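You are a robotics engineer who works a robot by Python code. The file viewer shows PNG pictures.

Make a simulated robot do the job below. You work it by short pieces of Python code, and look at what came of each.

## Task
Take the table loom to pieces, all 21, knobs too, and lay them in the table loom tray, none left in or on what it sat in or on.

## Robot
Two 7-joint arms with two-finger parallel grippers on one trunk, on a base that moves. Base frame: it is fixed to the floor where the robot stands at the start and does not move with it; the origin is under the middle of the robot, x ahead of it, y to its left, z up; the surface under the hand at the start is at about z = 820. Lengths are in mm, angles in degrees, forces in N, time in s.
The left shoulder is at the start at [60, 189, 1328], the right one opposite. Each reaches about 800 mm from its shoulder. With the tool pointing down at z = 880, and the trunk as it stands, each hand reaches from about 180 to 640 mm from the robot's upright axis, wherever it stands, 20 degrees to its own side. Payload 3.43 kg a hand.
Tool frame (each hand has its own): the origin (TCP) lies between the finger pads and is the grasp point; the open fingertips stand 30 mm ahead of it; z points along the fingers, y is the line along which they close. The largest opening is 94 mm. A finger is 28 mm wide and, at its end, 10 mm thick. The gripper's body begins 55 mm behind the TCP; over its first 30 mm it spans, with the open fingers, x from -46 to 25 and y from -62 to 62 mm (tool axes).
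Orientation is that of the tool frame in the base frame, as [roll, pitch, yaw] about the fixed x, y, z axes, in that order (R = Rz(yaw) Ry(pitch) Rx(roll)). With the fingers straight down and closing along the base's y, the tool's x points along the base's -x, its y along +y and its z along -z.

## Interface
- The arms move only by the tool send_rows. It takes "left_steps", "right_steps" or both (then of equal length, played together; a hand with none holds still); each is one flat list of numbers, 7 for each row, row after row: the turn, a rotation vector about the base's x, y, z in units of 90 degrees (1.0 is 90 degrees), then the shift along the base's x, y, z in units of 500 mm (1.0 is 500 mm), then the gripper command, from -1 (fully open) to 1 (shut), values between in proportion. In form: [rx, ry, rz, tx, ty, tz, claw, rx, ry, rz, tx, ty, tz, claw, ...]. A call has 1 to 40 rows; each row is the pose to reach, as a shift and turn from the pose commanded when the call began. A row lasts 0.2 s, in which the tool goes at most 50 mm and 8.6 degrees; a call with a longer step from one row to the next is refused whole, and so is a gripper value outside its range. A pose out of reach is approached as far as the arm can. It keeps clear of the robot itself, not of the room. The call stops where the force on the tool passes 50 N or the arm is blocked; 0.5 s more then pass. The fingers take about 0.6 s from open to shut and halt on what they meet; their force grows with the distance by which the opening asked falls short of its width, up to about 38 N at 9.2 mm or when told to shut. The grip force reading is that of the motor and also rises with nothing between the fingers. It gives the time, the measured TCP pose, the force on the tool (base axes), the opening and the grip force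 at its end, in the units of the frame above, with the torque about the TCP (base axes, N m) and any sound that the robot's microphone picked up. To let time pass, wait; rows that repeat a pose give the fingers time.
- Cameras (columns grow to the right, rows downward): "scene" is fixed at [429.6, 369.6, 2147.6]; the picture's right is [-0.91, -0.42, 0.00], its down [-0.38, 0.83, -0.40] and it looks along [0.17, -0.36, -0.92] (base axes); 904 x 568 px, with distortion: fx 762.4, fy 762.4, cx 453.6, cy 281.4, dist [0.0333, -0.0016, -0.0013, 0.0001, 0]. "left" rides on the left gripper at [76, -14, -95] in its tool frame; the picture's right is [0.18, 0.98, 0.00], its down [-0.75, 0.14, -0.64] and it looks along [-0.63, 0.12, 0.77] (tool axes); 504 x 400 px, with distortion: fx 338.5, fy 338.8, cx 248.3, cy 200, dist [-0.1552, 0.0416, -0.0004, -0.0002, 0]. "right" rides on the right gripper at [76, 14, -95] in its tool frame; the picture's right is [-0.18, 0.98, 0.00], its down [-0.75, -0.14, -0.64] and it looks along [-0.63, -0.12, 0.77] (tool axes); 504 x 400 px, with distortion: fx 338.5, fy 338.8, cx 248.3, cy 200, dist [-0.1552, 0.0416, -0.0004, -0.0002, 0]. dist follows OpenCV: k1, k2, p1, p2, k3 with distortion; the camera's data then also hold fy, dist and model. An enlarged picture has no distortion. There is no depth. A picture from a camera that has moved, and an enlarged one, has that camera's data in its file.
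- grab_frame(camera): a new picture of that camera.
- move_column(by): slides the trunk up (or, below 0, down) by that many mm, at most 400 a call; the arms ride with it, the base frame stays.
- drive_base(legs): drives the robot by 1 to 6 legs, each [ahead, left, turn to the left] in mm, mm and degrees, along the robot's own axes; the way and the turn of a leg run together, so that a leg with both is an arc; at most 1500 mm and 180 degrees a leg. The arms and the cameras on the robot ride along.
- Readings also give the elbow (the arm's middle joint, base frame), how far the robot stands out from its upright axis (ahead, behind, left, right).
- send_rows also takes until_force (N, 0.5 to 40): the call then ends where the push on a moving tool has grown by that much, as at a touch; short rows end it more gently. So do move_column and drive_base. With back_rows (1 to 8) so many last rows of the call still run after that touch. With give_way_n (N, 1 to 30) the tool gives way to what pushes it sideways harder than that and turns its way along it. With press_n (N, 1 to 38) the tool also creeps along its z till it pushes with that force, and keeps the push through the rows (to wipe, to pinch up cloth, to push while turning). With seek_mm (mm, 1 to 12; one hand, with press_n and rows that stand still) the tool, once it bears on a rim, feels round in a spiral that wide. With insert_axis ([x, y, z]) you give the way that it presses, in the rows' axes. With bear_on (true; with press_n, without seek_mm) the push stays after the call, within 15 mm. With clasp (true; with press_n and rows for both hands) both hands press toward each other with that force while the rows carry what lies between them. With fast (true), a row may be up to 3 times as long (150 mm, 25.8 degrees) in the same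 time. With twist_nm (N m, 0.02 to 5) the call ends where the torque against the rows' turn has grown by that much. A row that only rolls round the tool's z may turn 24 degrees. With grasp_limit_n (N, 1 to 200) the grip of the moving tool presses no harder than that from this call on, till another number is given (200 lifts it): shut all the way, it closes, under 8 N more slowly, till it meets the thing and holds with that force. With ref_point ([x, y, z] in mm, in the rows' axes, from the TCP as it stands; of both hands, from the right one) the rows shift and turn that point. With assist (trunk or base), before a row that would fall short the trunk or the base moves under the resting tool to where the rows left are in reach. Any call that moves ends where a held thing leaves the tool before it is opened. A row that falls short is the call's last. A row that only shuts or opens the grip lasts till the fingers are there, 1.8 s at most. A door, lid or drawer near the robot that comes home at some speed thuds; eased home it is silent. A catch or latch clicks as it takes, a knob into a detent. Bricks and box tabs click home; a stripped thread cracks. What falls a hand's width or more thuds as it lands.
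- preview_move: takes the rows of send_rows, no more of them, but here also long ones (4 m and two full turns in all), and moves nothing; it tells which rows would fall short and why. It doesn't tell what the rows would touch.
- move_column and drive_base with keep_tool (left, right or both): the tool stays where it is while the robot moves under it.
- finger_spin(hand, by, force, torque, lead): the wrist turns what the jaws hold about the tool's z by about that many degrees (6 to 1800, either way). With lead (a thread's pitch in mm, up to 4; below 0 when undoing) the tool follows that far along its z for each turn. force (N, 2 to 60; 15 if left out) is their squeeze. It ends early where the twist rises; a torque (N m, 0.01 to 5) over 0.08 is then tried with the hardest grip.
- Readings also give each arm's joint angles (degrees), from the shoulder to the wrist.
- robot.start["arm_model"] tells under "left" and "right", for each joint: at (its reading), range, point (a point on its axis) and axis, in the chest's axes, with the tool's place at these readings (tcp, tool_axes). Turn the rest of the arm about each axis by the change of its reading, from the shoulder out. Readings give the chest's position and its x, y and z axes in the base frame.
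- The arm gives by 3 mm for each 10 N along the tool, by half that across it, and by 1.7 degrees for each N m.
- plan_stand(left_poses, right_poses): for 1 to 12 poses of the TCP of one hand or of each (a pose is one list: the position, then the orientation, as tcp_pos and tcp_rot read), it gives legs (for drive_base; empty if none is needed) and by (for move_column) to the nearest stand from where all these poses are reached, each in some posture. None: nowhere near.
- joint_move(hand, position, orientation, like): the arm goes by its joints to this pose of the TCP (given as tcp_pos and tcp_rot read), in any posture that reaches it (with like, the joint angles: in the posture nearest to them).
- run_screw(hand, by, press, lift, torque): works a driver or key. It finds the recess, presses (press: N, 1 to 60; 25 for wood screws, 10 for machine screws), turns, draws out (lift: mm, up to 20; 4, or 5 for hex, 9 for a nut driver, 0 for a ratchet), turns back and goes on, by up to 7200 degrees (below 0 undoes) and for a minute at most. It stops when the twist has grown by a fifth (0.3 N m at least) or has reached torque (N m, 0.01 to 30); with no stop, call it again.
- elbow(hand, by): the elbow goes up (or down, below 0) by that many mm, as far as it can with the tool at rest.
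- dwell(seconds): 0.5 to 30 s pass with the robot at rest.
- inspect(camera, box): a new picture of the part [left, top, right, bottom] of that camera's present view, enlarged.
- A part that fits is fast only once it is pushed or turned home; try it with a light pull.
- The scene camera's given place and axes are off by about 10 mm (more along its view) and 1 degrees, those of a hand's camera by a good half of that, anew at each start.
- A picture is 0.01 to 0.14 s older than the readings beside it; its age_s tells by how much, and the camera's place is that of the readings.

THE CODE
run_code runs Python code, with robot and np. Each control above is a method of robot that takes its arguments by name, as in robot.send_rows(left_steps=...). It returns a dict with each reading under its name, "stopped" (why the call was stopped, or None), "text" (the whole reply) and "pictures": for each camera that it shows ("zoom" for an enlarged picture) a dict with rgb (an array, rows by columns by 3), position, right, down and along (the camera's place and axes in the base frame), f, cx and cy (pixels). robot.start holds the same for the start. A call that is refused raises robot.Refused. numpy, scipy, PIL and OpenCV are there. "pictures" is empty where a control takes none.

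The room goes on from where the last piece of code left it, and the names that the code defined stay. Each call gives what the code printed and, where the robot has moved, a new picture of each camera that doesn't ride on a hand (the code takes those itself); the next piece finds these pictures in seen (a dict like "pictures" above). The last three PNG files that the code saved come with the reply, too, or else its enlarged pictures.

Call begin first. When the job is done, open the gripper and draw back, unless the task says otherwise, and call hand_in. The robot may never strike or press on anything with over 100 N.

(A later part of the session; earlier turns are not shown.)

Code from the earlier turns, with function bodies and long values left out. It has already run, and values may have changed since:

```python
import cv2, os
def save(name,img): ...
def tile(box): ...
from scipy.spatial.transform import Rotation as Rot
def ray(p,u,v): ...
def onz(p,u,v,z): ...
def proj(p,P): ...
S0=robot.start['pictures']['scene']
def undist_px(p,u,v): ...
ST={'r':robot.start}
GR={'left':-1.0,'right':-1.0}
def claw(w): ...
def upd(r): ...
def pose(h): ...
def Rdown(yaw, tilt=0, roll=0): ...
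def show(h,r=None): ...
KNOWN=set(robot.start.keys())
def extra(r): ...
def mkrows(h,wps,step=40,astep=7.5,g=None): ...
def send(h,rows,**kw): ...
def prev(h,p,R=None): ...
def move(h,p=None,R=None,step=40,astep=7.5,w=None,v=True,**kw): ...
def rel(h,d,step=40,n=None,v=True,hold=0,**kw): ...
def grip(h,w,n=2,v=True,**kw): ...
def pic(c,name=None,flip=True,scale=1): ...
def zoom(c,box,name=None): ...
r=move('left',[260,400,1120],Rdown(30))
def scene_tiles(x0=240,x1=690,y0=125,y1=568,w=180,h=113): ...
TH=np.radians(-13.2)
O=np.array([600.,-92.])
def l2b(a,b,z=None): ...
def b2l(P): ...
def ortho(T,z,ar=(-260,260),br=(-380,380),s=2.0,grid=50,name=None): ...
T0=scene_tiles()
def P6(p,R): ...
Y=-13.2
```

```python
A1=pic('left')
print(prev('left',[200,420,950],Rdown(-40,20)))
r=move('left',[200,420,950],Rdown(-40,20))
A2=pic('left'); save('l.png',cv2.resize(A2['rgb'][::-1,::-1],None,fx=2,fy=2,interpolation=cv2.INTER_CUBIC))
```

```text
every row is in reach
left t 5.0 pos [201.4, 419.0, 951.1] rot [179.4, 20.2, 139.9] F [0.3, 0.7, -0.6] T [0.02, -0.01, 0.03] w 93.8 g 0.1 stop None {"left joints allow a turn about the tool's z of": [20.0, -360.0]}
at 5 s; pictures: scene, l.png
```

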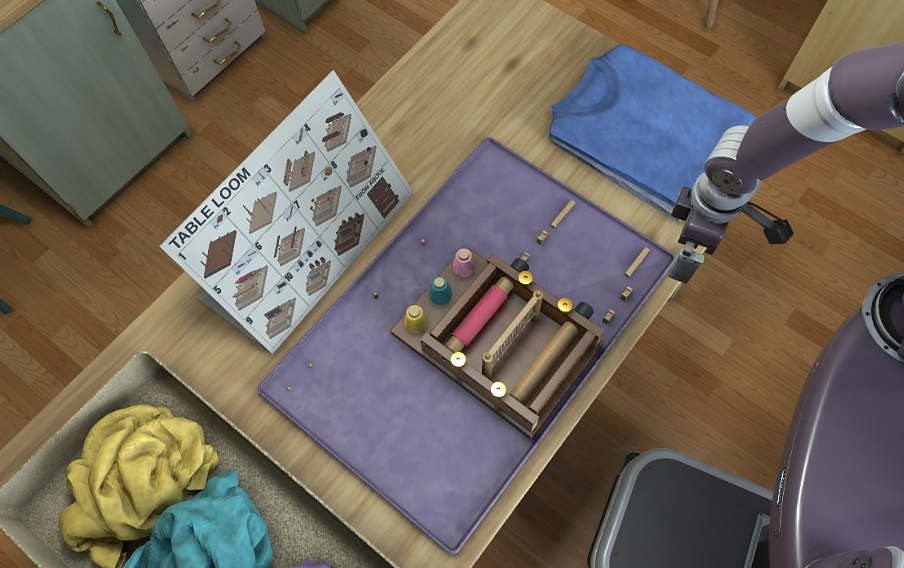

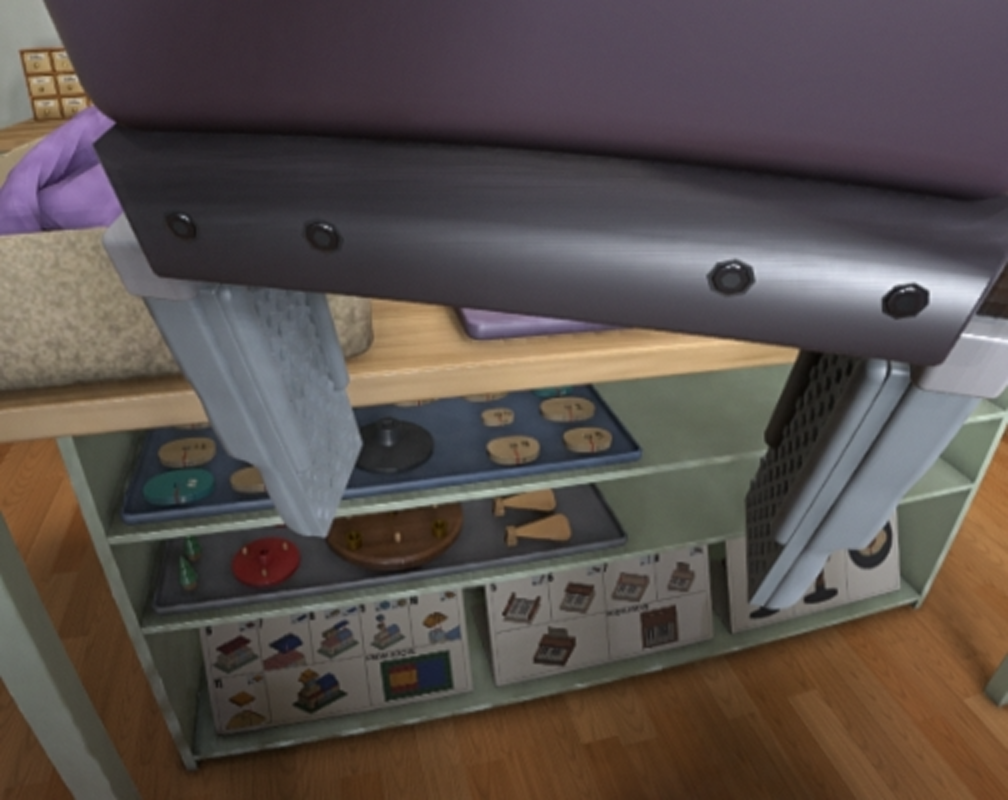

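```python
for uv in [(407,15),(44,96),(3,47)]: print(b2l(onz(A2,*uv,0)).round())
print(b2l(onz(A1,190,128,0)).round(), b2l(onz(A1,238,92,0)).round())
print(b2l(onz(S0,673,298,0)).round())
print(ST['r']['text'])
```

```text
[ 51. 704.   0.]
[  35. -722.   -0.]
[-217. -692.    0.]
[ 89. 714.   0.] [-158.  707.   -0.]
[-260. -685.    0.]
time_s: 5.0
left_tcp_pos: [201.4, 419.0, 951.1]
left_tcp_rot: [179.4, 20.2, 139.9]
left_contact_force: [0.3, 0.7, -0.6]
left_torque: [0.02, -0.01, 0.03]
left_gripper_width: 93.8
left_grasp_force: 0.1
left_joint angles: [72.9, 19.0, 86.4, 62.6, 45.6, 26.9, -156.3]
left_elbow: [116.5, 376.9, 1401.8]
right_tcp_pos: [340.5, -234.0, 1144.3]
right_tcp_rot: [-180.0, -0.1, -179.9]
right_contact_force: [0.6, -0.5, -1.1]
right_torque: [0.0, -0.01, 0.01]
right_gripper_width: 93.9
right_grasp_force: 0.1
right_joint angles: [9.3, 13.1, 21.9, 124.3, 0.1, 20.7, -9.4]
right_elbow: [212.6, -212.3, 1591.2]
left joints allow a turn about the tool's z of: [20.0, -360.0]
trunk travel left (down, up): [-900.0, 90.0]
robot x, y, heading: [2.1, 4.1, -0.1]
stands out: [387.0, 230.0, 518.0, 296.0]
chest position: [1.0, 1.5, 1325.9]
chest axes: [[1.0, 0.0, -0.0005], [0.0, 1.0, -0.001], [0.0005, 0.001, 1.0]]
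at 5 s; pictures: none, as the robot has not moved
```

```python
r=move('left',[330,260,1140],Rdown(0))
tgt=l2b(-465,0); print(tgt)
x,y,hd=ST['r']['robot x, y, heading']
r=upd(robot.drive_base(legs=[[0,0,-13.4]])); print(r['stopped'],r['robot x, y, heading'])
def drive_to(a,b,hd=None,**kw):
    x,y,h=ST['r']['robot x, y, heading']; d=l2b(a,b)-[x,y]; t=np.radians(h)
    r=upd(robot.drive_base(legs=[[float(np.cos(t)*d[0]+np.sin(t)*d[1]),float(-np.sin(t)*d[0]+np.cos(t)*d[1]),0 if hd is None else float(hd-h)]],**kw))
    print(r['stopped'],r['robot x, y, heading'],b2l(r['robot x, y, heading'][:2]).round(1)); return r
r=drive_to(-465,0); print(r['text'])
```

```text
left t 7.2 pos [326.9, 260.6, 1140.2] rot [179.5, -0.2, 179.9] F [-0.3, -1.3, -0.2] T [0.0, 0.01, -0.01] w 93.8 g 0.1 stop None {"left joints allow a turn about the tool's z of": [160.0, -190.0]}
[147.28581016  14.1831546 ]
None [0.6, 1.9, -13.5]
None [148.5, 11.6, -13.4] [-463.2   -2.2]
time_s: 10.6
left_tcp_pos: [533.1, 189.4, 1139.5]
left_tcp_rot: [179.8, -0.4, 166.4]
left_contact_force: [0.1, -0.2, 0.0]
left_torque: [0.01, 0.01, 0.0]
left_gripper_width: 93.8
left_grasp_force: 0.0
left_joint angles: [15.0, 32.2, -12.2, 144.5, -1.2, 15.5, -14.0]
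left_elbow: [427.1, 185.1, 1598.8]
right_tcp_pos: [428.7, -296.6, 1143.4]
right_tcp_rot: [179.9, -0.2, 166.7]
right_contact_force: [-0.2, 0.3, 0.2]
right_torque: [0.01, -0.01, 0.03]
right_gripper_width: 93.9
right_grasp_force: 0.0
right_joint angles: [9.3, 13.1, 21.9, 124.3, 0.0, 20.7, -9.4]
right_elbow: [309.0, -250.1, 1588.9]
trunk travel left (down, up): [-898.0, 92.0]
robot x, y, heading: [148.5, 11.6, -13.4]
stands out: [390.0, 262.0, 324.0, 296.0]
chest position: [154.4, 10.1, 1326.0]
chest axes: [[0.9726, -0.2327, -0.0028], [0.2327, 0.9726, -0.0006], [0.0028, -0.0001, 1.0]]
at 11 s; pictures: scene
```

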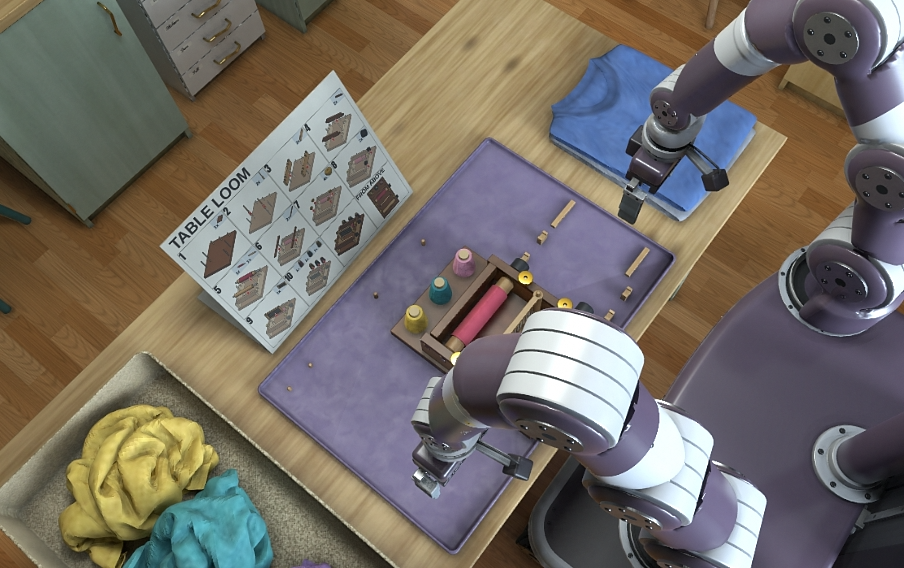

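```python
Y=-13.2
def RL(yaw=0,tilt=0,roll=0): return Rdown(Y+yaw,tilt,roll)
def lp(h): 
    p,R=pose(h); return b2l(p).round(1)
def go(h,a,b,z,yaw=None,tilt=0,**kw):
    return move(h,l2b(a,b,z),None if yaw is None else RL(yaw,tilt),**kw)
go('left',-130,20,1090,0)
VL=[]
p=zoom('left',[0,0,504,400],'a.png'); print(p['rgb'].shape,{k:v for k,v in p.items() if k!='rgb'})
p=zoom('left',[70,0,430,250],'b.png'); print(p['rgb'].shape,{k:v for k,v in p.items() if k!='rgb'})
VL.append(p)
```

```text
left t 12.9 pos [475.7, -46.0, 1092.0] rot [179.8, 0.2, 166.9] F [0.5, 0.5, 0.8] T [0.03, 0.01, -0.01] w 93.8 g 0.0 stop None {"left joints allow a turn about the tool's z of": [200.0, -140.0]}
(396, 504, 3) {'position': array([ 400.3,  -41.5, 1186.7]), 'right': array([0.0417, 0.9991, 0.003 ]), 'down': array([ 0.7624, -0.0338,  0.6461]), 'along': array([ 0.6457, -0.0247, -0.7632]), 'f': 292.4, 'cx': 248.2, 'cy': 197.4, 'age_s': 0.014, 'tcp': (array([ 475.7,  -46. , 1092. ]), Rotation.from_matrix(array([[-0.97397003,  0.22663806,  0.00419095],
                            [ 0.22664993,  0.9739728 ,  0.00260865],
                            [-0.00349065,  0.00349063, -0.99998782]])))}
(396, 504, 3) {'position': array([ 400.3,  -41.5, 1186.7]), 'right': array([0.0417, 0.9991, 0.003 ]), 'down': array([ 0.7624, -0.0338,  0.6461]), 'along': array([ 0.6457, -0.0247, -0.7632]), 'f': 429.2, 'cx': 249.2, 'cy': 294.4, 'age_s': 0.014, 'tcp': (array([ 475.7,  -46. , 1092. ]), Rotation.from_matrix(array([[-0.97397003,  0.22663806,  0.00419095],
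                            [ 0.22664993,  0.9739728 ,  0.00260865],
                            [-0.00349065,  0.00349063, -0.99998782]])))}
at 13 s; pictures: scene, a.png, b.png
```

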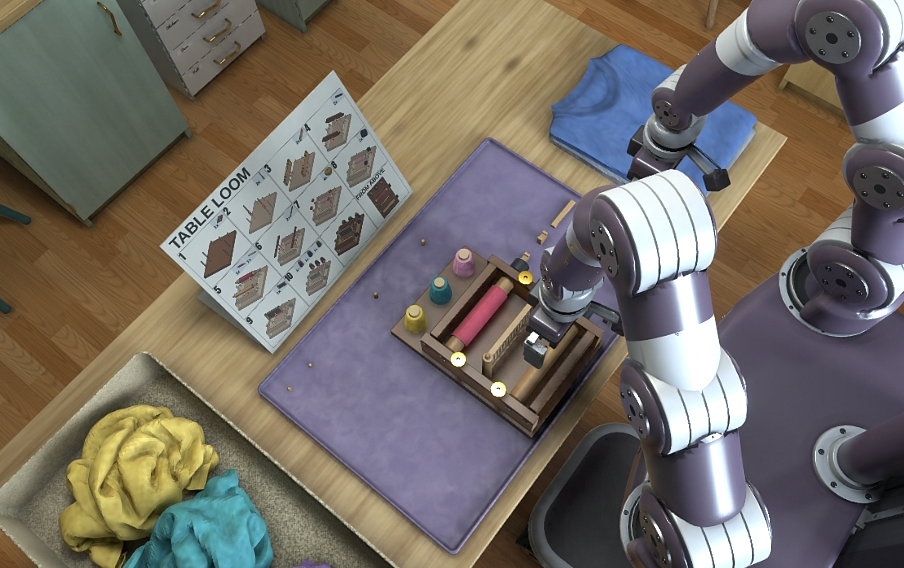

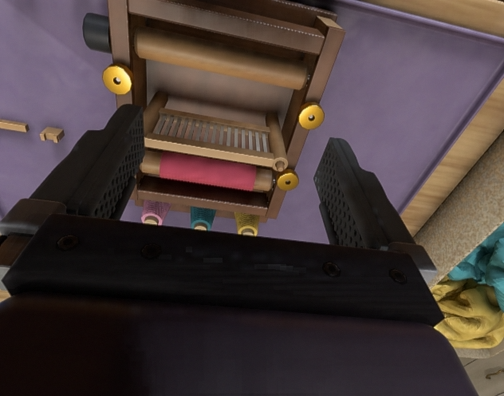

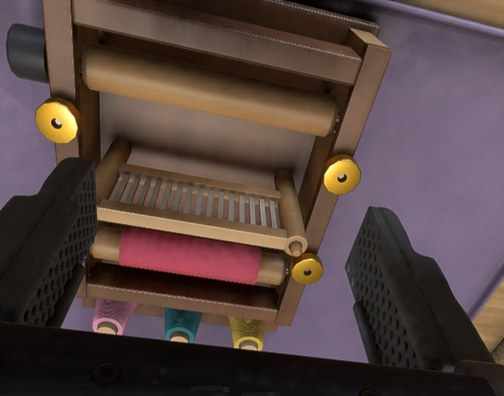

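```python
NUT={'NFL':l2b(-36,96,900),'NFR':l2b(-37,-98,900),'NNL':l2b(-122,96,900),'NNR':l2b(-123,-98,900)}
def hole(p):
    im=p['rgb']; hsv=cv2.cvtColor(im,cv2.COLOR_RGB2HSV).astype(int)
    r,g,b=[im[...,i].astype(int) for i in range(3)]
    m=((hsv[...,0]>14)&(hsv[...,0]<36)&(hsv[...,1]>110)&(hsv[...,2]>110))|((r>235)&(g>220))
    m=cv2.morphologyEx(m.astype(np.uint8),cv2.MORPH_OPEN,np.ones((3,3),np.uint8))
    cs,hi=cv2.findContours(m,cv2.RETR_CCOMP,cv2.CHAIN_APPROX_NONE)
    best=None
    if hi is None: return None
    for c,h in zip(cs,hi[0]):
        if h[3]>=0 and len(c)>20:
            A=cv2.contourArea(c); Ap=cv2.contourArea(cs[h[3]])
            if 0.025<A/Ap<0.12 and (best is None or A>best[0]): best=(A,cv2.fitEllipse(cv2.convexHull(c)) if len(cv2.convexHull(c))>=5 else cv2.fitEllipse(c))
    return None if best is None else best[1]
OBS=[]
def look_nuts(h,names=None):
    p0=pic(h); out=[]
    for n,P in NUT.items():
        if names and n not in names: continue
        u,v=proj(p0,P)[0]; d=np.linalg.norm(P-p0['position']); s=338/d*26
        if (P-p0['position'])@p0['along']/d<0.7: continue
        if not(15<u<490 and 12<v<235): continue
        box=[max(0,u-s*1.25),max(0,v-s),min(504,u+s*1.25),min(400,v+s)]
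        p=zoom(h,box); e=hole(p); im=p['rgb'].copy()
        if e is not None:
            cv2.ellipse(im,e,(0,255,0),1); OBS.append(dict(h=h,n=n,p=p,uv=e[0]))
        cv2.putText(im,n+' '+(str(len(OBS)-1) if e is not None else '-'),(5,40),0,1.3,(255,255,255),3)
        out.append(cv2.resize(im,(252,198),interpolation=cv2.INTER_AREA))
    return out
def mont(ims,name,c=6):
    h,w=ims[0].shape[:2]; ims=list(ims)+[np.zeros((h,w,3),np.uint8)]*((-len(ims))%c)
    save(name,np.vstack([np.hstack(ims[i:i+c]) for i in range(0,len(ims),c)]))
ims=look_nuts('left')
for (a,b,z,yaw) in [(-50,20,1090,0),(-70,100,1060,0),(-80,110,1050,-70),(-80,20,1080,-90),(-80,60,1060,60),(-80,-20,1100,90)]:
    t=prev('left',l2b(a,b,z),RL(yaw))
    if 'every row' not in t: print(a,b,z,yaw,t); continue
    go('left',a,b,z,yaw); ims+=look_nuts('left')
mont(ims,'m.png')
```

```text
left t 14.0 pos [556.5, -56.0, 1090.5] rot [179.9, 0.0, 167.0] F [-0.1, 0.3, 0.3] T [-0.02, 0.03, 0.03] w 93.8 g 0.2 stop None {"left joints allow a turn about the tool's z of": [190.0, -150.0]}
left t 15.1 pos [552.7, 21.6, 1060.6] rot [-179.6, 0.1, 166.4] F [0.6, 0.5, -0.6] T [0.02, 0.01, 0.0] w 93.8 g 0.1 stop None {"left joints allow a turn about the tool's z of": [180.0, -160.0]}
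left t 17.6 pos [550.1, 29.6, 1047.8] rot [180.0, -0.1, 96.8] F [-0.9, -0.5, -0.3] T [0.04, 0.0, 0.01] w 93.8 g 0.0 stop None {"left joints allow a turn about the tool's z of": [120.0, -230.0]}
left t 18.7 pos [524.6, -54.5, 1079.8] rot [180.0, 0.1, 76.7] F [-0.5, 0.0, 0.0] T [0.03, -0.01, -0.03] w 93.8 g 0.1 stop None {"left joints allow a turn about the tool's z of": [110.0, -230.0]}
left t 23.3 pos [536.2, -13.8, 1061.1] rot [179.6, 0.0, -132.8] F [-1.0, 0.7, -0.3] T [0.0, 0.01, 0.01] w 93.8 g 0.2 stop None {"left joints allow a turn about the tool's z of": [250.0, -90.0]}
left t 25.1 pos [517.2, -92.4, 1101.0] rot [-179.9, 0.2, -103.4] F [-0.5, -0.1, -0.8] T [-0.04, -0.03, -0.01] w 93.8 g 0.0 stop None {"left joints allow a turn about the tool's z of": [290.0, -50.0]}
at 25 s; pictures: scene, m.png
```

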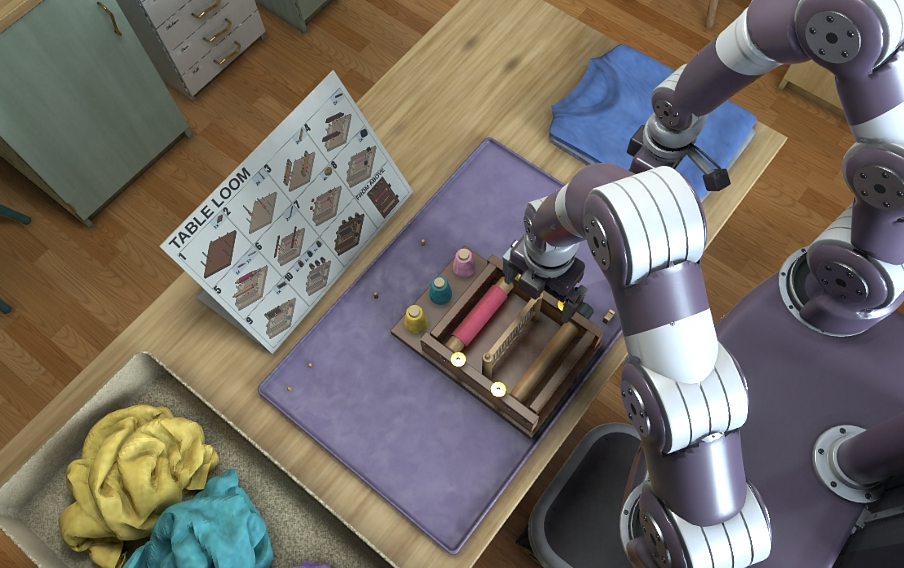

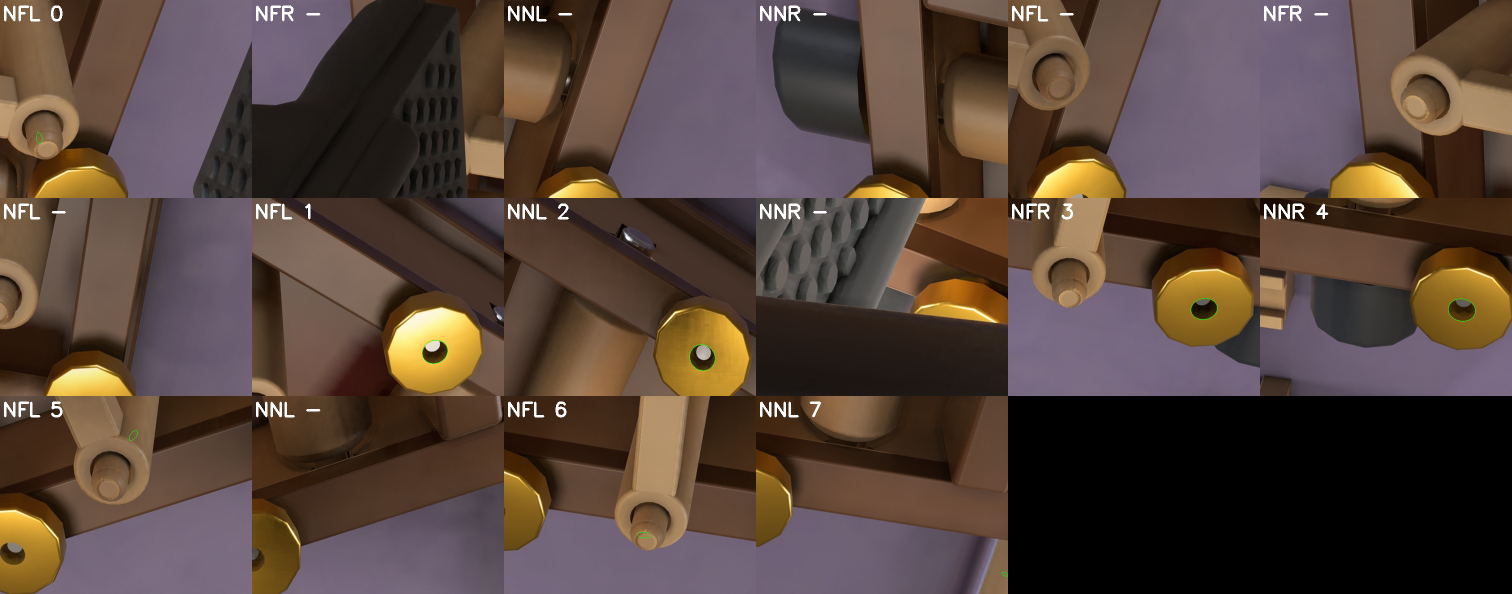

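```python
OBS=[OBS[i] for i in (1,2,3,4)]
for o in OBS:
    NUT[o['n']]=onz(o['p'],*o['uv'],908); print(o['n'],b2l(NUT[o['n']]).round(1))
ims=look_nuts('left')
for (a,b,z,yaw) in [(-50,60,1060,60),(-110,20,1090,0),(-30,20,1090,0),(-110,100,1050,0),(-50,-70,1050,-30),(-50,60,1050,-90),(-50,-40,1080,-90),(0,60,1100,-140)]:
    t=prev('left',l2b(a,b,z),RL(yaw))
    if 'every row' not in t: print(a,b,z,yaw,t); continue
    go('left',a,b,z,yaw,v=False); ims+=look_nuts('left')
mont(ims,'m.png')
```

```text
NFL [-17.3  94.4 908. ]
NNL [-100.4   95.2  908. ]
NFR [-20.8 -91.9 908. ]
NNR [-103.9  -91.8  908. ]
at 40 s; pictures: scene, m.png
```

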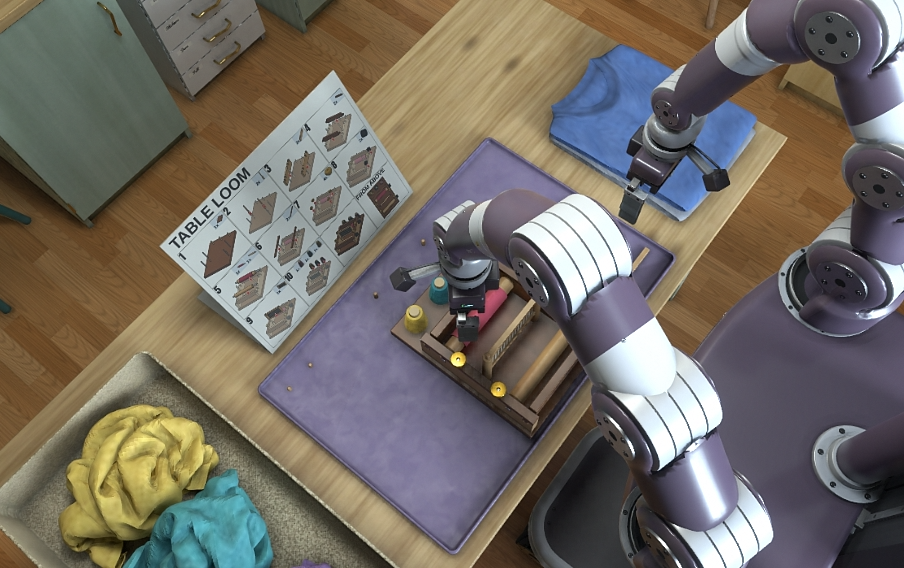

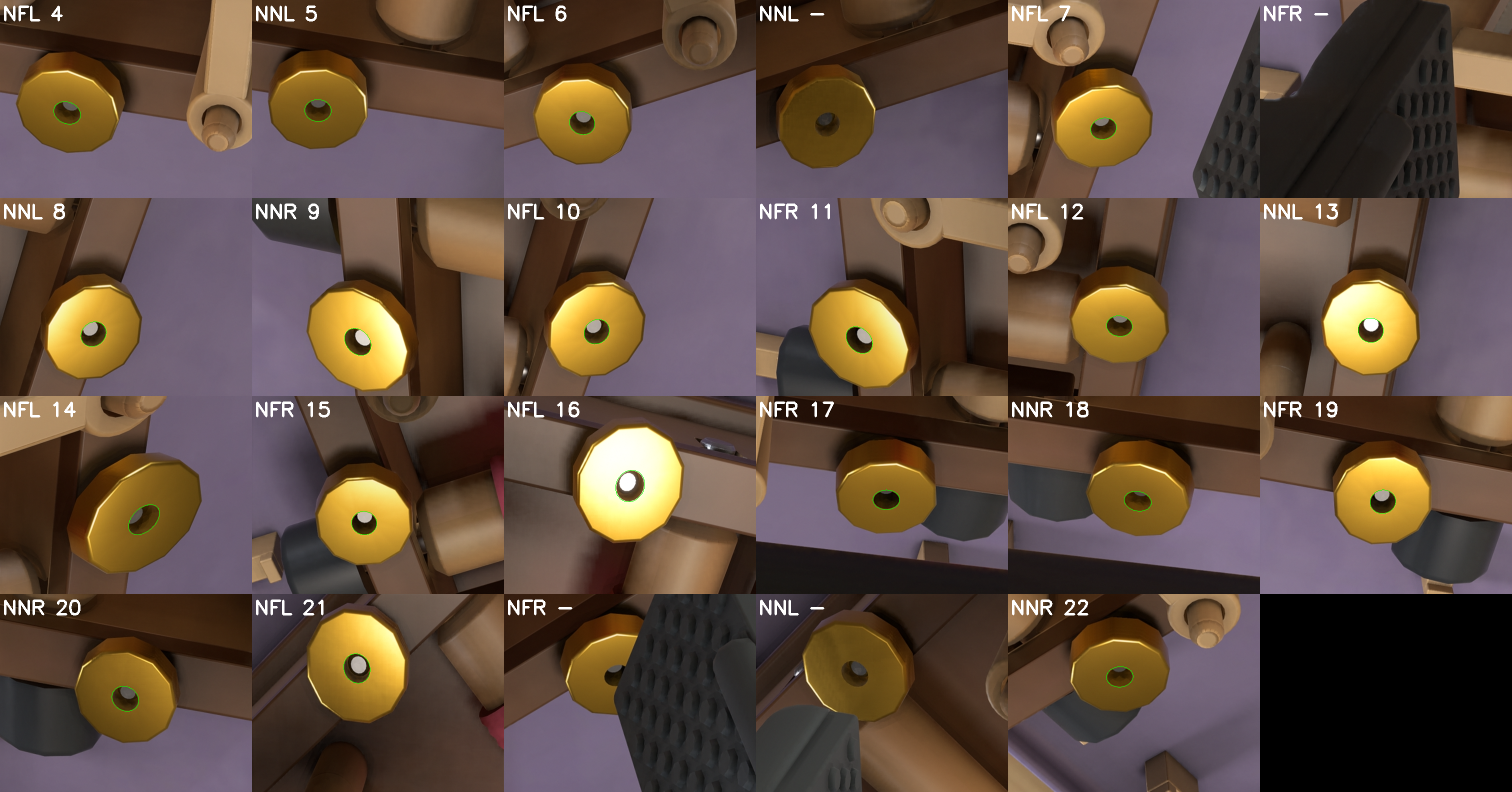

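```python
go('left',-60,200,1100,-70,v=False); go('left',-150,330,1100,0)
ims=[]
for (a,b,z,yaw) in [(-110,-100,1060,0),(-110,-20,1090,0),(-30,-20,1090,0),(-50,-60,1060,-60),(-60,20,1100,-80),(-50,70,1050,30),(-50,-60,1050,90),(-50,40,1080,90),(0,-60,1100,140)]:
    t=prev('right',l2b(a,b,z),RL(yaw))
    if 'every row' not in t: print(a,b,z,yaw,t); continue
    go('right',a,b,z,yaw,v=False); ims+=look_nuts('right')
mont(ims,'m.png')
from scipy.optimize import least_squares
CAL={'left':np.zeros(6),'right':np.zeros(6)}
def corr(p,h,c=None):
    c=CAL[h] if c is None else c
    tp,tR=p['tcp']; dR=tR*Rot.from_rotvec(np.radians(c[3:]))*tR.inv()
    q=dict(p); q['position']=p['position']+tR.apply(c[:3])
    for k in ('right','down','along'): q[k]=dR.apply(p[k])
    return q
names=list(NUT)
def res(x):
    out=[]
    for o in OBS:
        c=x[:6] if o['h']=='left' else x[6:12]; P=x[12+3*names.index(o['n']):][:3]
        q=corr(o['p'],o['h'],c); d=np.linalg.norm(P-q['position'])
        out+=list((proj(q,P)[0]-o['uv'])*d/q['f'])
    out+=list(x[:12]*np.array([.05,.05,.05,.3,.3,.3]*2))
    return np.array(out)
s=least_squares(res,np.r_[np.zeros(12),np.concatenate([NUT[n] for n in names])],loss='soft_l1',f_scale=0.5)
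print(s.x[:12].round(2)); print(res(s.x).round(1))
for i,n in enumerate(names): print(n,b2l(s.x[12+3*i:][:3]).round(1))
```

```text
left t 45.8 pos [530.6, 262.7, 1098.2] rot [179.9, 0.1, 167.0] F [-0.1, -0.6, 0.5] T [0.03, 0.02, -0.01] w 93.8 g 0.1 stop None {"left joints allow a turn about the tool's z of": [140.0, -200.0]}
[  1.59   3.71 -10.23  -1.05   0.11   0.25  -5.81  -6.06   6.79   0.28
   0.53  -0.92]
[ 0.2  0.8  0.4  0.5 -0.3  0.4 -0.4  0.6  0.1  0.3  0.2 -1.   0.1  0.2
  0.7 -1.   0.2 -1.9  0.2 -0.8 -0.1 -0.5 -0.4 -0.3 -0.7  0.3 -0.8 -0.2
 -1.5  0.3 -0.6  0.8 -0.8 -0.7 -0.  -0.3 -0.1  0.1  0.5  0.2  0.7  0.4
  1.  -0.3  1.4  0.2 -0.4 -1.1  0.1 -0.5  1.1  0.   0.9 -0.   1.4  0.3
 -0.  -0.  -0.1 -0.8  0.5  0.2 -0.  -0.5 -0.  -0.6  0.1  0.6 -0.1 -0.1
 -0.9  0.2  0.5  0.4 -0.5 -0.2 -2.   0.9 -1.3  8.4  0.1  0.2 -0.5 -0.3
  0.   0.1 -0.3 -0.3  0.3  0.1  0.2 -0.3]
NFL [ -9.7  97.6 918.2]
NFR [-12.8 -91.8 917.7]
NNL [-93.2  99.  916.3]
NNR [-96.4 -90.3 918.1]
at 63 s; pictures: scene, m.png
```

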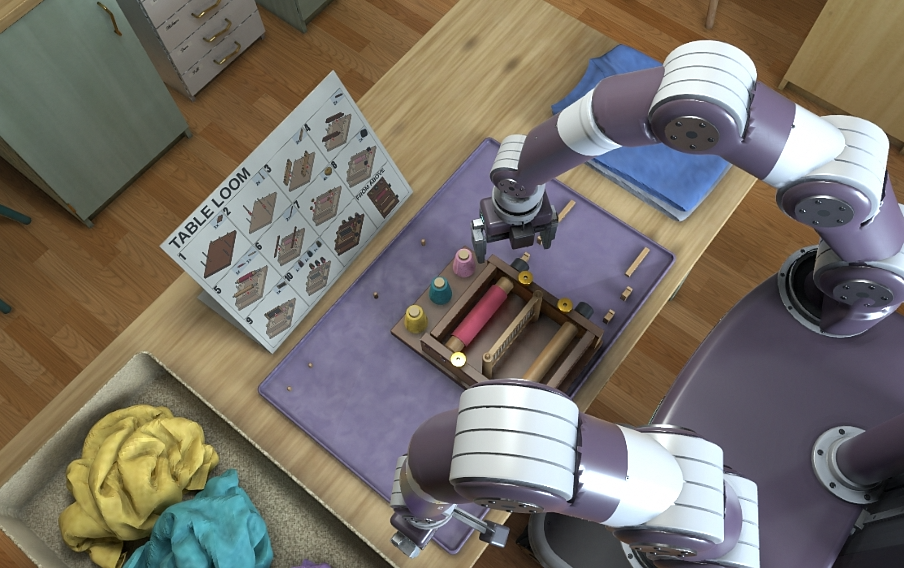

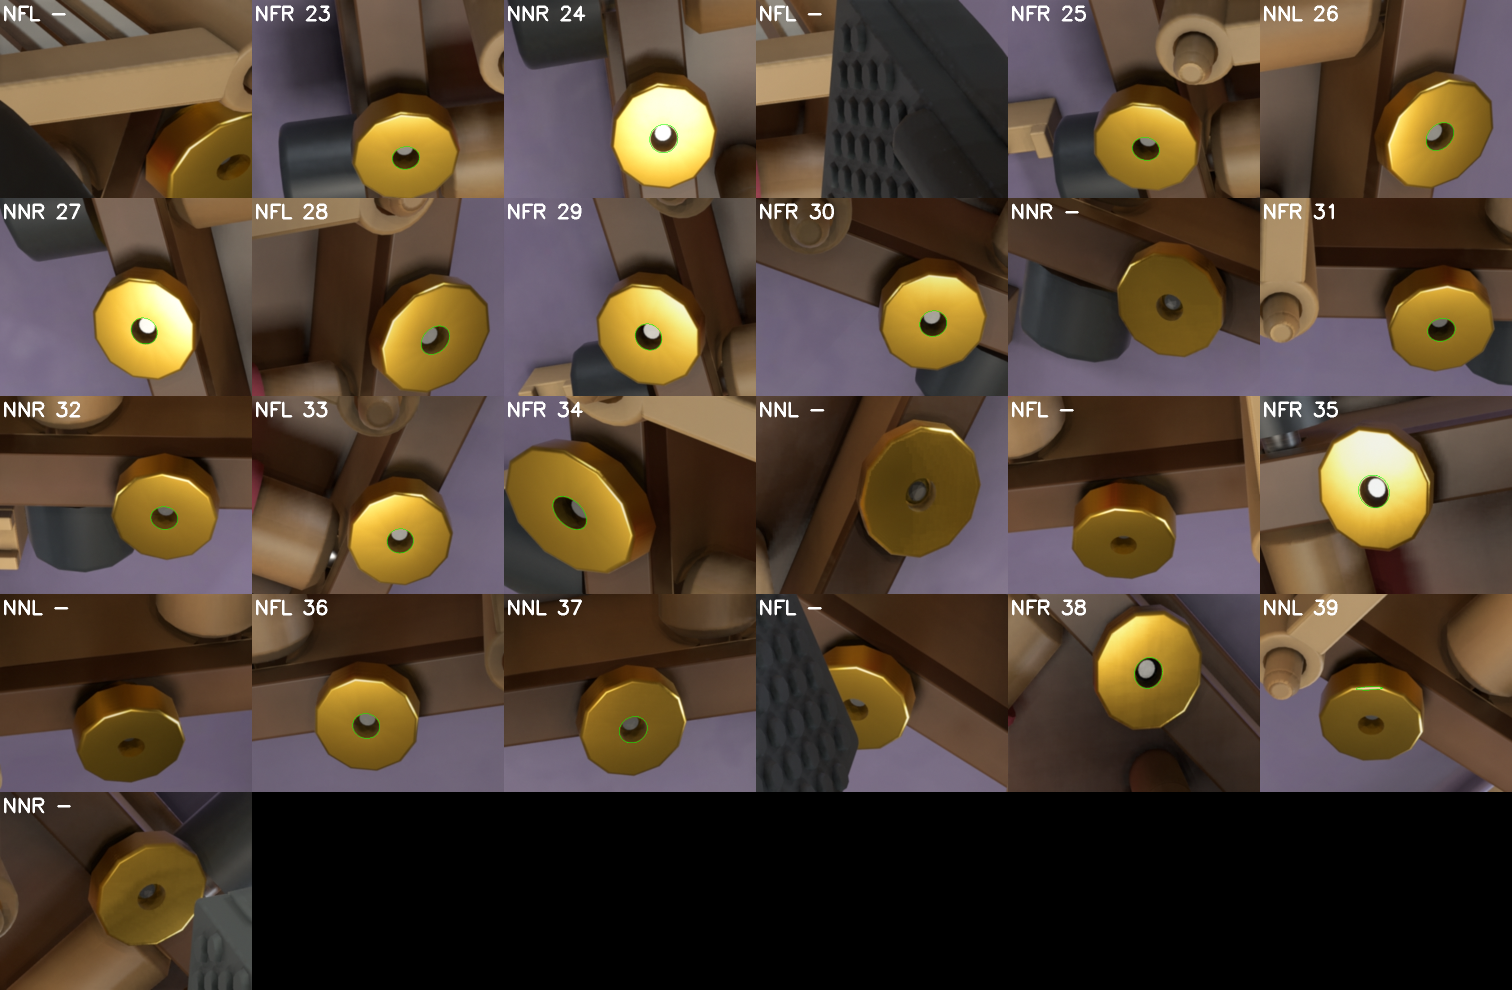

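```python
OBS=OBS[:39]
def fine(h,P,R=None,n=2,tol=0.5,v=True):
    R=pose(h)[1] if R is None else R
    for i in range(n):
        p,Rc=pose(h)
        if np.linalg.norm(p-P)<tol and (R*Rc.inv()).magnitude()<np.radians(0.3): break
        r=move(h,P,R,v=False,step=20)
        if r['stopped']: break
    if v: st(h)
def st(h):
    r=ST['r']; p,R=pose(h); e=(R*RL(0).inv()).as_euler('xyz',degrees=True).round(1)
    F=np.array(r[h+'_contact_force']); Rz=Rot.from_euler('z',-TH)
    ex={k:v for k,v in extra(r).items() if 'allow a turn' not in k}
    print(h[0].upper(),'t',r['time_s'],'abz',lp(h),'rpy',e,'F',Rz.apply(F).round(1),'T',Rz.apply(r[h+'_torque']).round(2),'w',r[h+'_gripper_width'],'g',r[h+'_grasp_force'],r['stopped'] or '',ex or '')
def gof(h,a,b,z,yaw=None,tilt=0,v=True,**kw):
    r=go(h,a,b,z,yaw,tilt,v=False,**kw)
    if r['stopped']: st(h); raise RuntimeError('stopped')
    fine(h,l2b(a,b,z),None if yaw is None else RL(yaw,tilt),v=v)
def rl(h,da,db,dz,v=True,**kw):
    d=np.r_[l2b(da,db)-O,dz]; r=rel(h,d,v=False,**kw)
    if v: st(h)
    return r
go('right',-50,-120,1060,0,w=0,v=False)
gof('right',-96.4,-90.3,970,0)
rl('right',0,0,-40,step=2,until_force=3)
rl('right',0,0,30)
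gof('right',-80,-240,985,0); gof('right',-80,-240,875,0)
rl('right',0,0,-40,step=2,until_force=3)
rl('right',0,0,150)
```

```text
R t 69.5 abz [-95.6 -90.9 968.7] rpy [0.  0.2 0.3] F [-0.5 -0.2  0.7] T [-0.01 -0.    0.02] w 0.0 g 29.2  
R t 72.2 abz [-95.9 -92.4 952. ] rpy [0.2 0.1 0.4] F [-0.1 -0.1 -0.3] T [-0.03 -0.01  0.  ] w 0.0 g 28.7 stopped in row 11 (right hand): the force on the tool changed by as much as was asked; the commanded pose now lies on the row's line, as far along as the tool got {'stopped in row 11 (right hand)': "the force on the tool changed by as much as was asked; the commanded pose now lies on the row's line, as far along as the tool got"}
R t 72.8 abz [-97.2 -92.2 981. ] rpy [0.2 0.1 0.4] F [-0.6 -0.5 -0.3] T [ 0.02 -0.03 -0.01] w 0.0 g 29.0  
R t 76.0 abz [ -79.8 -239.7  986.8] rpy [ 0.1 -0.  -0. ] F [-0.4  0.3 -0.2] T [ 0.05  0.01 -0.01] w 0.0 g 29.2  
R t 78.3 abz [ -81.2 -242.2  875.8] rpy [-0.1 -0.2 -0.1] F [-0.  -0.7  0.7] T [-0.    0.01  0.04] w 0.0 g 27.9  
R t 81.2 abz [ -80.3 -241.9  854.4] rpy [-0.1 -0.1 -0. ] F [ 0.  -0.6  0.1] T [ 0.04 -0.02  0.01] w 0.0 g 28.9 stopped in row 12 (right hand): the force on the tool changed by as much as was asked; the commanded pose now lies on the row's line, as far along as the tool got {'stopped in row 12 (right hand)': "the force on the tool changed by as much as was asked; the commanded pose now lies on the row's line, as far along as the tool got"}
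R t 82.6 abz [ -79.  -241.9 1005.2] rpy [-0.1 -0.2 -0.2] F [ 0.7 -0.  -0.3] T [-0.03 -0.02 -0.01] w 0.0 g 28.8
at 83 s; pictures: scene
```

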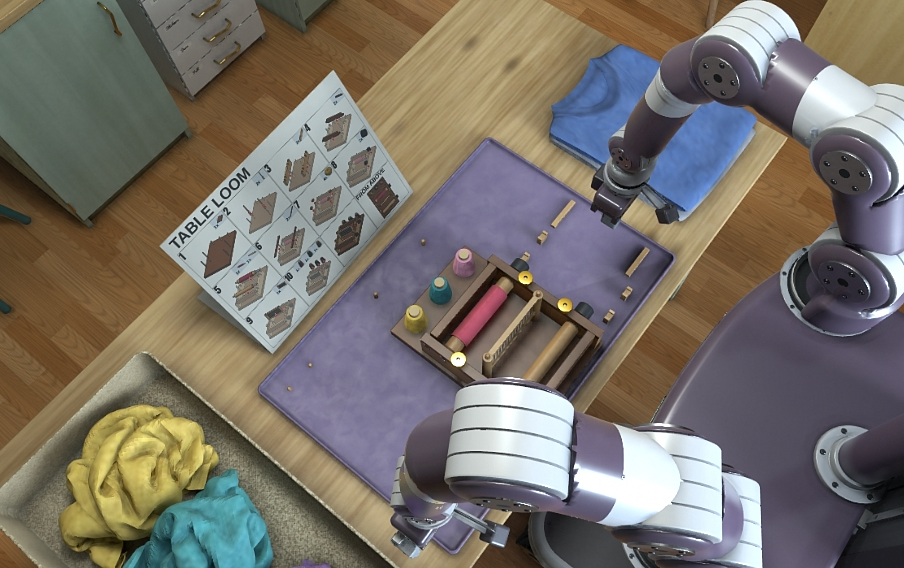

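```python
go('right',-120,-330,1090,0,w=94,v=False)
go('left',-95,130,1060,0,w=0,v=False)
gof('left',-93.2,99,970,0)
rl('left',0,0,-40,step=1.5,until_force=2.5)
rl('left',0,0,30)
gof('left',-80,240,985,0); gof('left',-80,240,870,0)
rl('left',0,0,-40,step=1.5,until_force=2.5)
rl('left',0,0,150)
```

```text
L t 87.9 abz [-94.3  97.6 969.1] rpy [-0.1 -0.1  0.3] F [-0.3  0.3  0.4] T [-0.01 -0.01  0.01] w 0.0 g 29.6  
L t 91.3 abz [-91.9  98.7 952.1] rpy [-0.1 -0.1  0.3] F [-0.4 -0.2  0.4] T [-0.    0.01  0.02] w 0.0 g 29.5 stopped in row 15 (left hand): the force on the tool changed by as much as was asked; the commanded pose now lies on the row's line, as far along as the tool got {'stopped in row 15 (left hand)': "the force on the tool changed by as much as was asked; the commanded pose now lies on the row's line, as far along as the tool got"}
L t 92.1 abz [-92.5  99.6 979.8] rpy [-0.1 -0.1  0.2] F [-0.6 -1.  -1. ] T [-0.03 -0.03  0.03] w 0.0 g 30.1  
L t 94.5 abz [-79.1 239.1 981.3] rpy [0.1 0.2 0.3] F [-0.8  0.3 -0.5] T [-0.    0.01  0.03] w 0.0 g 29.8  
L t 96.9 abz [-79.4 240.4 869.4] rpy [ 0.1 -0.3  0.3] F [ 0.9  0.3 -0.3] T [0.01 0.02 0.02] w 0.0 g 29.5  
L t 99.8 abz [-77.2 240.9 854.5] rpy [ 0.3 -0.3  0.1] F [0.3 0.7 1.4] T [ 0.04  0.04 -0.05] w 0.0 g 29.6 stopped in row 12 (left hand): the force on the tool changed by as much as was asked; the commanded pose now lies on the row's line, as far along as the tool got {'stopped in row 12 (left hand)': "the force on the tool changed by as much as was asked; the commanded pose now lies on the row's line, as far along as the tool got"}
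L t 101.2 abz [ -78.9  241.2 1002.9] rpy [ 0.3 -0.4  0.1] F [ 0.1  0.2 -0.4] T [-0.03 -0.02 -0.01] w 0.0 g 29.4
at 101 s; pictures: scene
```

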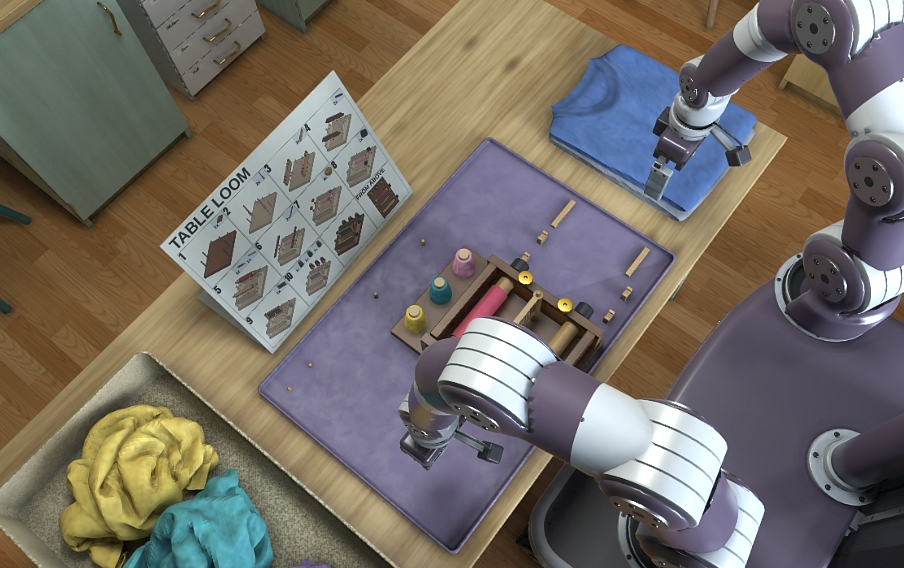

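```python
def res2(x):
    return np.r_[res(x),[(x[14+3*i]-921.3)*2 for i in range(4)]]
s=least_squares(res2,s.x,loss='soft_l1',f_scale=0.7)
print(s.x[:12].round(2)); CAL['left']=s.x[:6].copy(); CAL['right']=s.x[6:12].copy()
for i,n in enumerate(names): NUT[n]=s.x[12+3*i:][:3].copy()
O=np.mean([NUT[n][:2] for n in names],0)
d=(NUT['NFL']-NUT['NFR']+NUT['NNL']-NUT['NNR'])[:2]; TH=np.arctan2(d[1],d[0])-np.pi/2; Y=np.degrees(TH)
print(O,Y)
for n in names: print(n,b2l(NUT[n]).round(1))
def cz(h,box,name=None):
    p=zoom(h,box,name); return corr(p,h)
def cp(h):
    return corr(pic(h),h)
def hires(h,name=None,x0=0,x1=504,y0=0,y1=260,f=900,flip=True):
    # stitched, undistorted, calibrated picture
    nx=int(np.ceil((x1-x0)/170)); ny=int(np.ceil((y1-y0)/135))
    T=[]
    for x in np.linspace(x0,max(x0,x1-190),nx):
        for y in np.linspace(y0,max(y0,y1-150),ny):
            T.append(cz(h,[x,y,x+190,y+150]))
    q=dict(T[0]); k=f/300.
    W=int((x1-x0)*k); H=int((y1-y0)*k); q['f']=f; q['cx']=(248.3-x0)*k; q['cy']=(200-y0)*k
    uu,vv=np.meshgrid(np.arange(W),np.arange(H))
    out=np.zeros((H,W,3),np.float32); wt=np.zeros((H,W),np.float32)
    for p in T:
        mx=((uu-q['cx'])/f*p['f']+p['cx']).astype(np.float32); my=((vv-q['cy'])/f*p['f']+p['cy']).astype(np.float32)
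        hh,ww=p['rgb'].shape[:2]; m=np.zeros((hh,ww),np.uint8); m[1:-1,1:-1]=1; m=cv2.distanceTransform(m,cv2.DIST_L2,3)
        mm=cv2.remap(m,mx,my,cv2.INTER_LINEAR)**2
        out+=cv2.remap(p['rgb'].astype(np.float32),mx,my,cv2.INTER_CUBIC)*mm[...,None]; wt+=mm
    im=(out/np.maximum(wt,1e-6)[...,None]).clip(0,255)
    im=(255*(im/255)**0.8).astype(np.uint8)
    if flip:
        im=im[::-1,::-1].copy(); q['right']=-q['right']; q['down']=-q['down']; q['cx']=W-1-q['cx']; q['cy']=H-1-q['cy']
    q['rgb']=im
    if name: save(name,im)
    return q
def at(p,u,v,z=None,a=None,b=None):
    o,d=ray(p,u,v); o2=b2l(o); d2=b2l(o+d)-o2
    i,val=(2,z) if z is not None else (0,a) if a is not None else (1,b)
    return (o2+d2*(val-o2[i])/d2[i]).round(1)
def tri(*obs):
    A=np.zeros((3,3)); B=np.zeros(3); rs=[]
    for p,u,v in obs:
        o,d=ray(p,u,v); M=np.eye(3)-np.outer(d,d); A+=M; B+=M@o; rs.append((o,M))
    P=np.linalg.solve(A,B); return b2l(P).round(1),[round(float(np.linalg.norm(M@(P-o))),1) for o,M in rs]
grip('left',94,v=False)
go('left',60,200,1010,-90,25); V1=hires('left','v1.png')
go('left',60,40,1080,0,0); V2=hires('left','v2.png')
```

```text
[  1.15   3.28 -13.87  -1.11   0.2    0.16  -7.1   -6.95   2.77   0.07
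   0.81  -0.97]
[549.23638848 -76.30822256] -14.075302406067625
NFL [ 41.9  94.8 921.4]
NFR [ 41.8 -94.7 921.3]
NNL [-41.9  94.6 921.2]
NNR [-41.8 -94.6 921.3]
left t 105.8 pos [657.3, 102.3, 1009.6] rot [-179.9, 25.2, 75.6] F [0.0, -0.7, -0.7] T [-0.02, -0.02, -0.02] w 93.7 g 0.0 stop None {"left joints allow a turn about the tool's z of": [40.0, -310.0]}
left t 109.0 pos [616.4, -51.6, 1080.6] rot [179.7, 0.0, 166.4] F [-0.4, 0.0, -0.5] T [0.0, 0.01, 0.02] w 93.7 g 0.0 stop None {"left joints allow a turn about the tool's z of": [190.0, -150.0]}
at 109 s; pictures: scene, v1.png, v2.png
```

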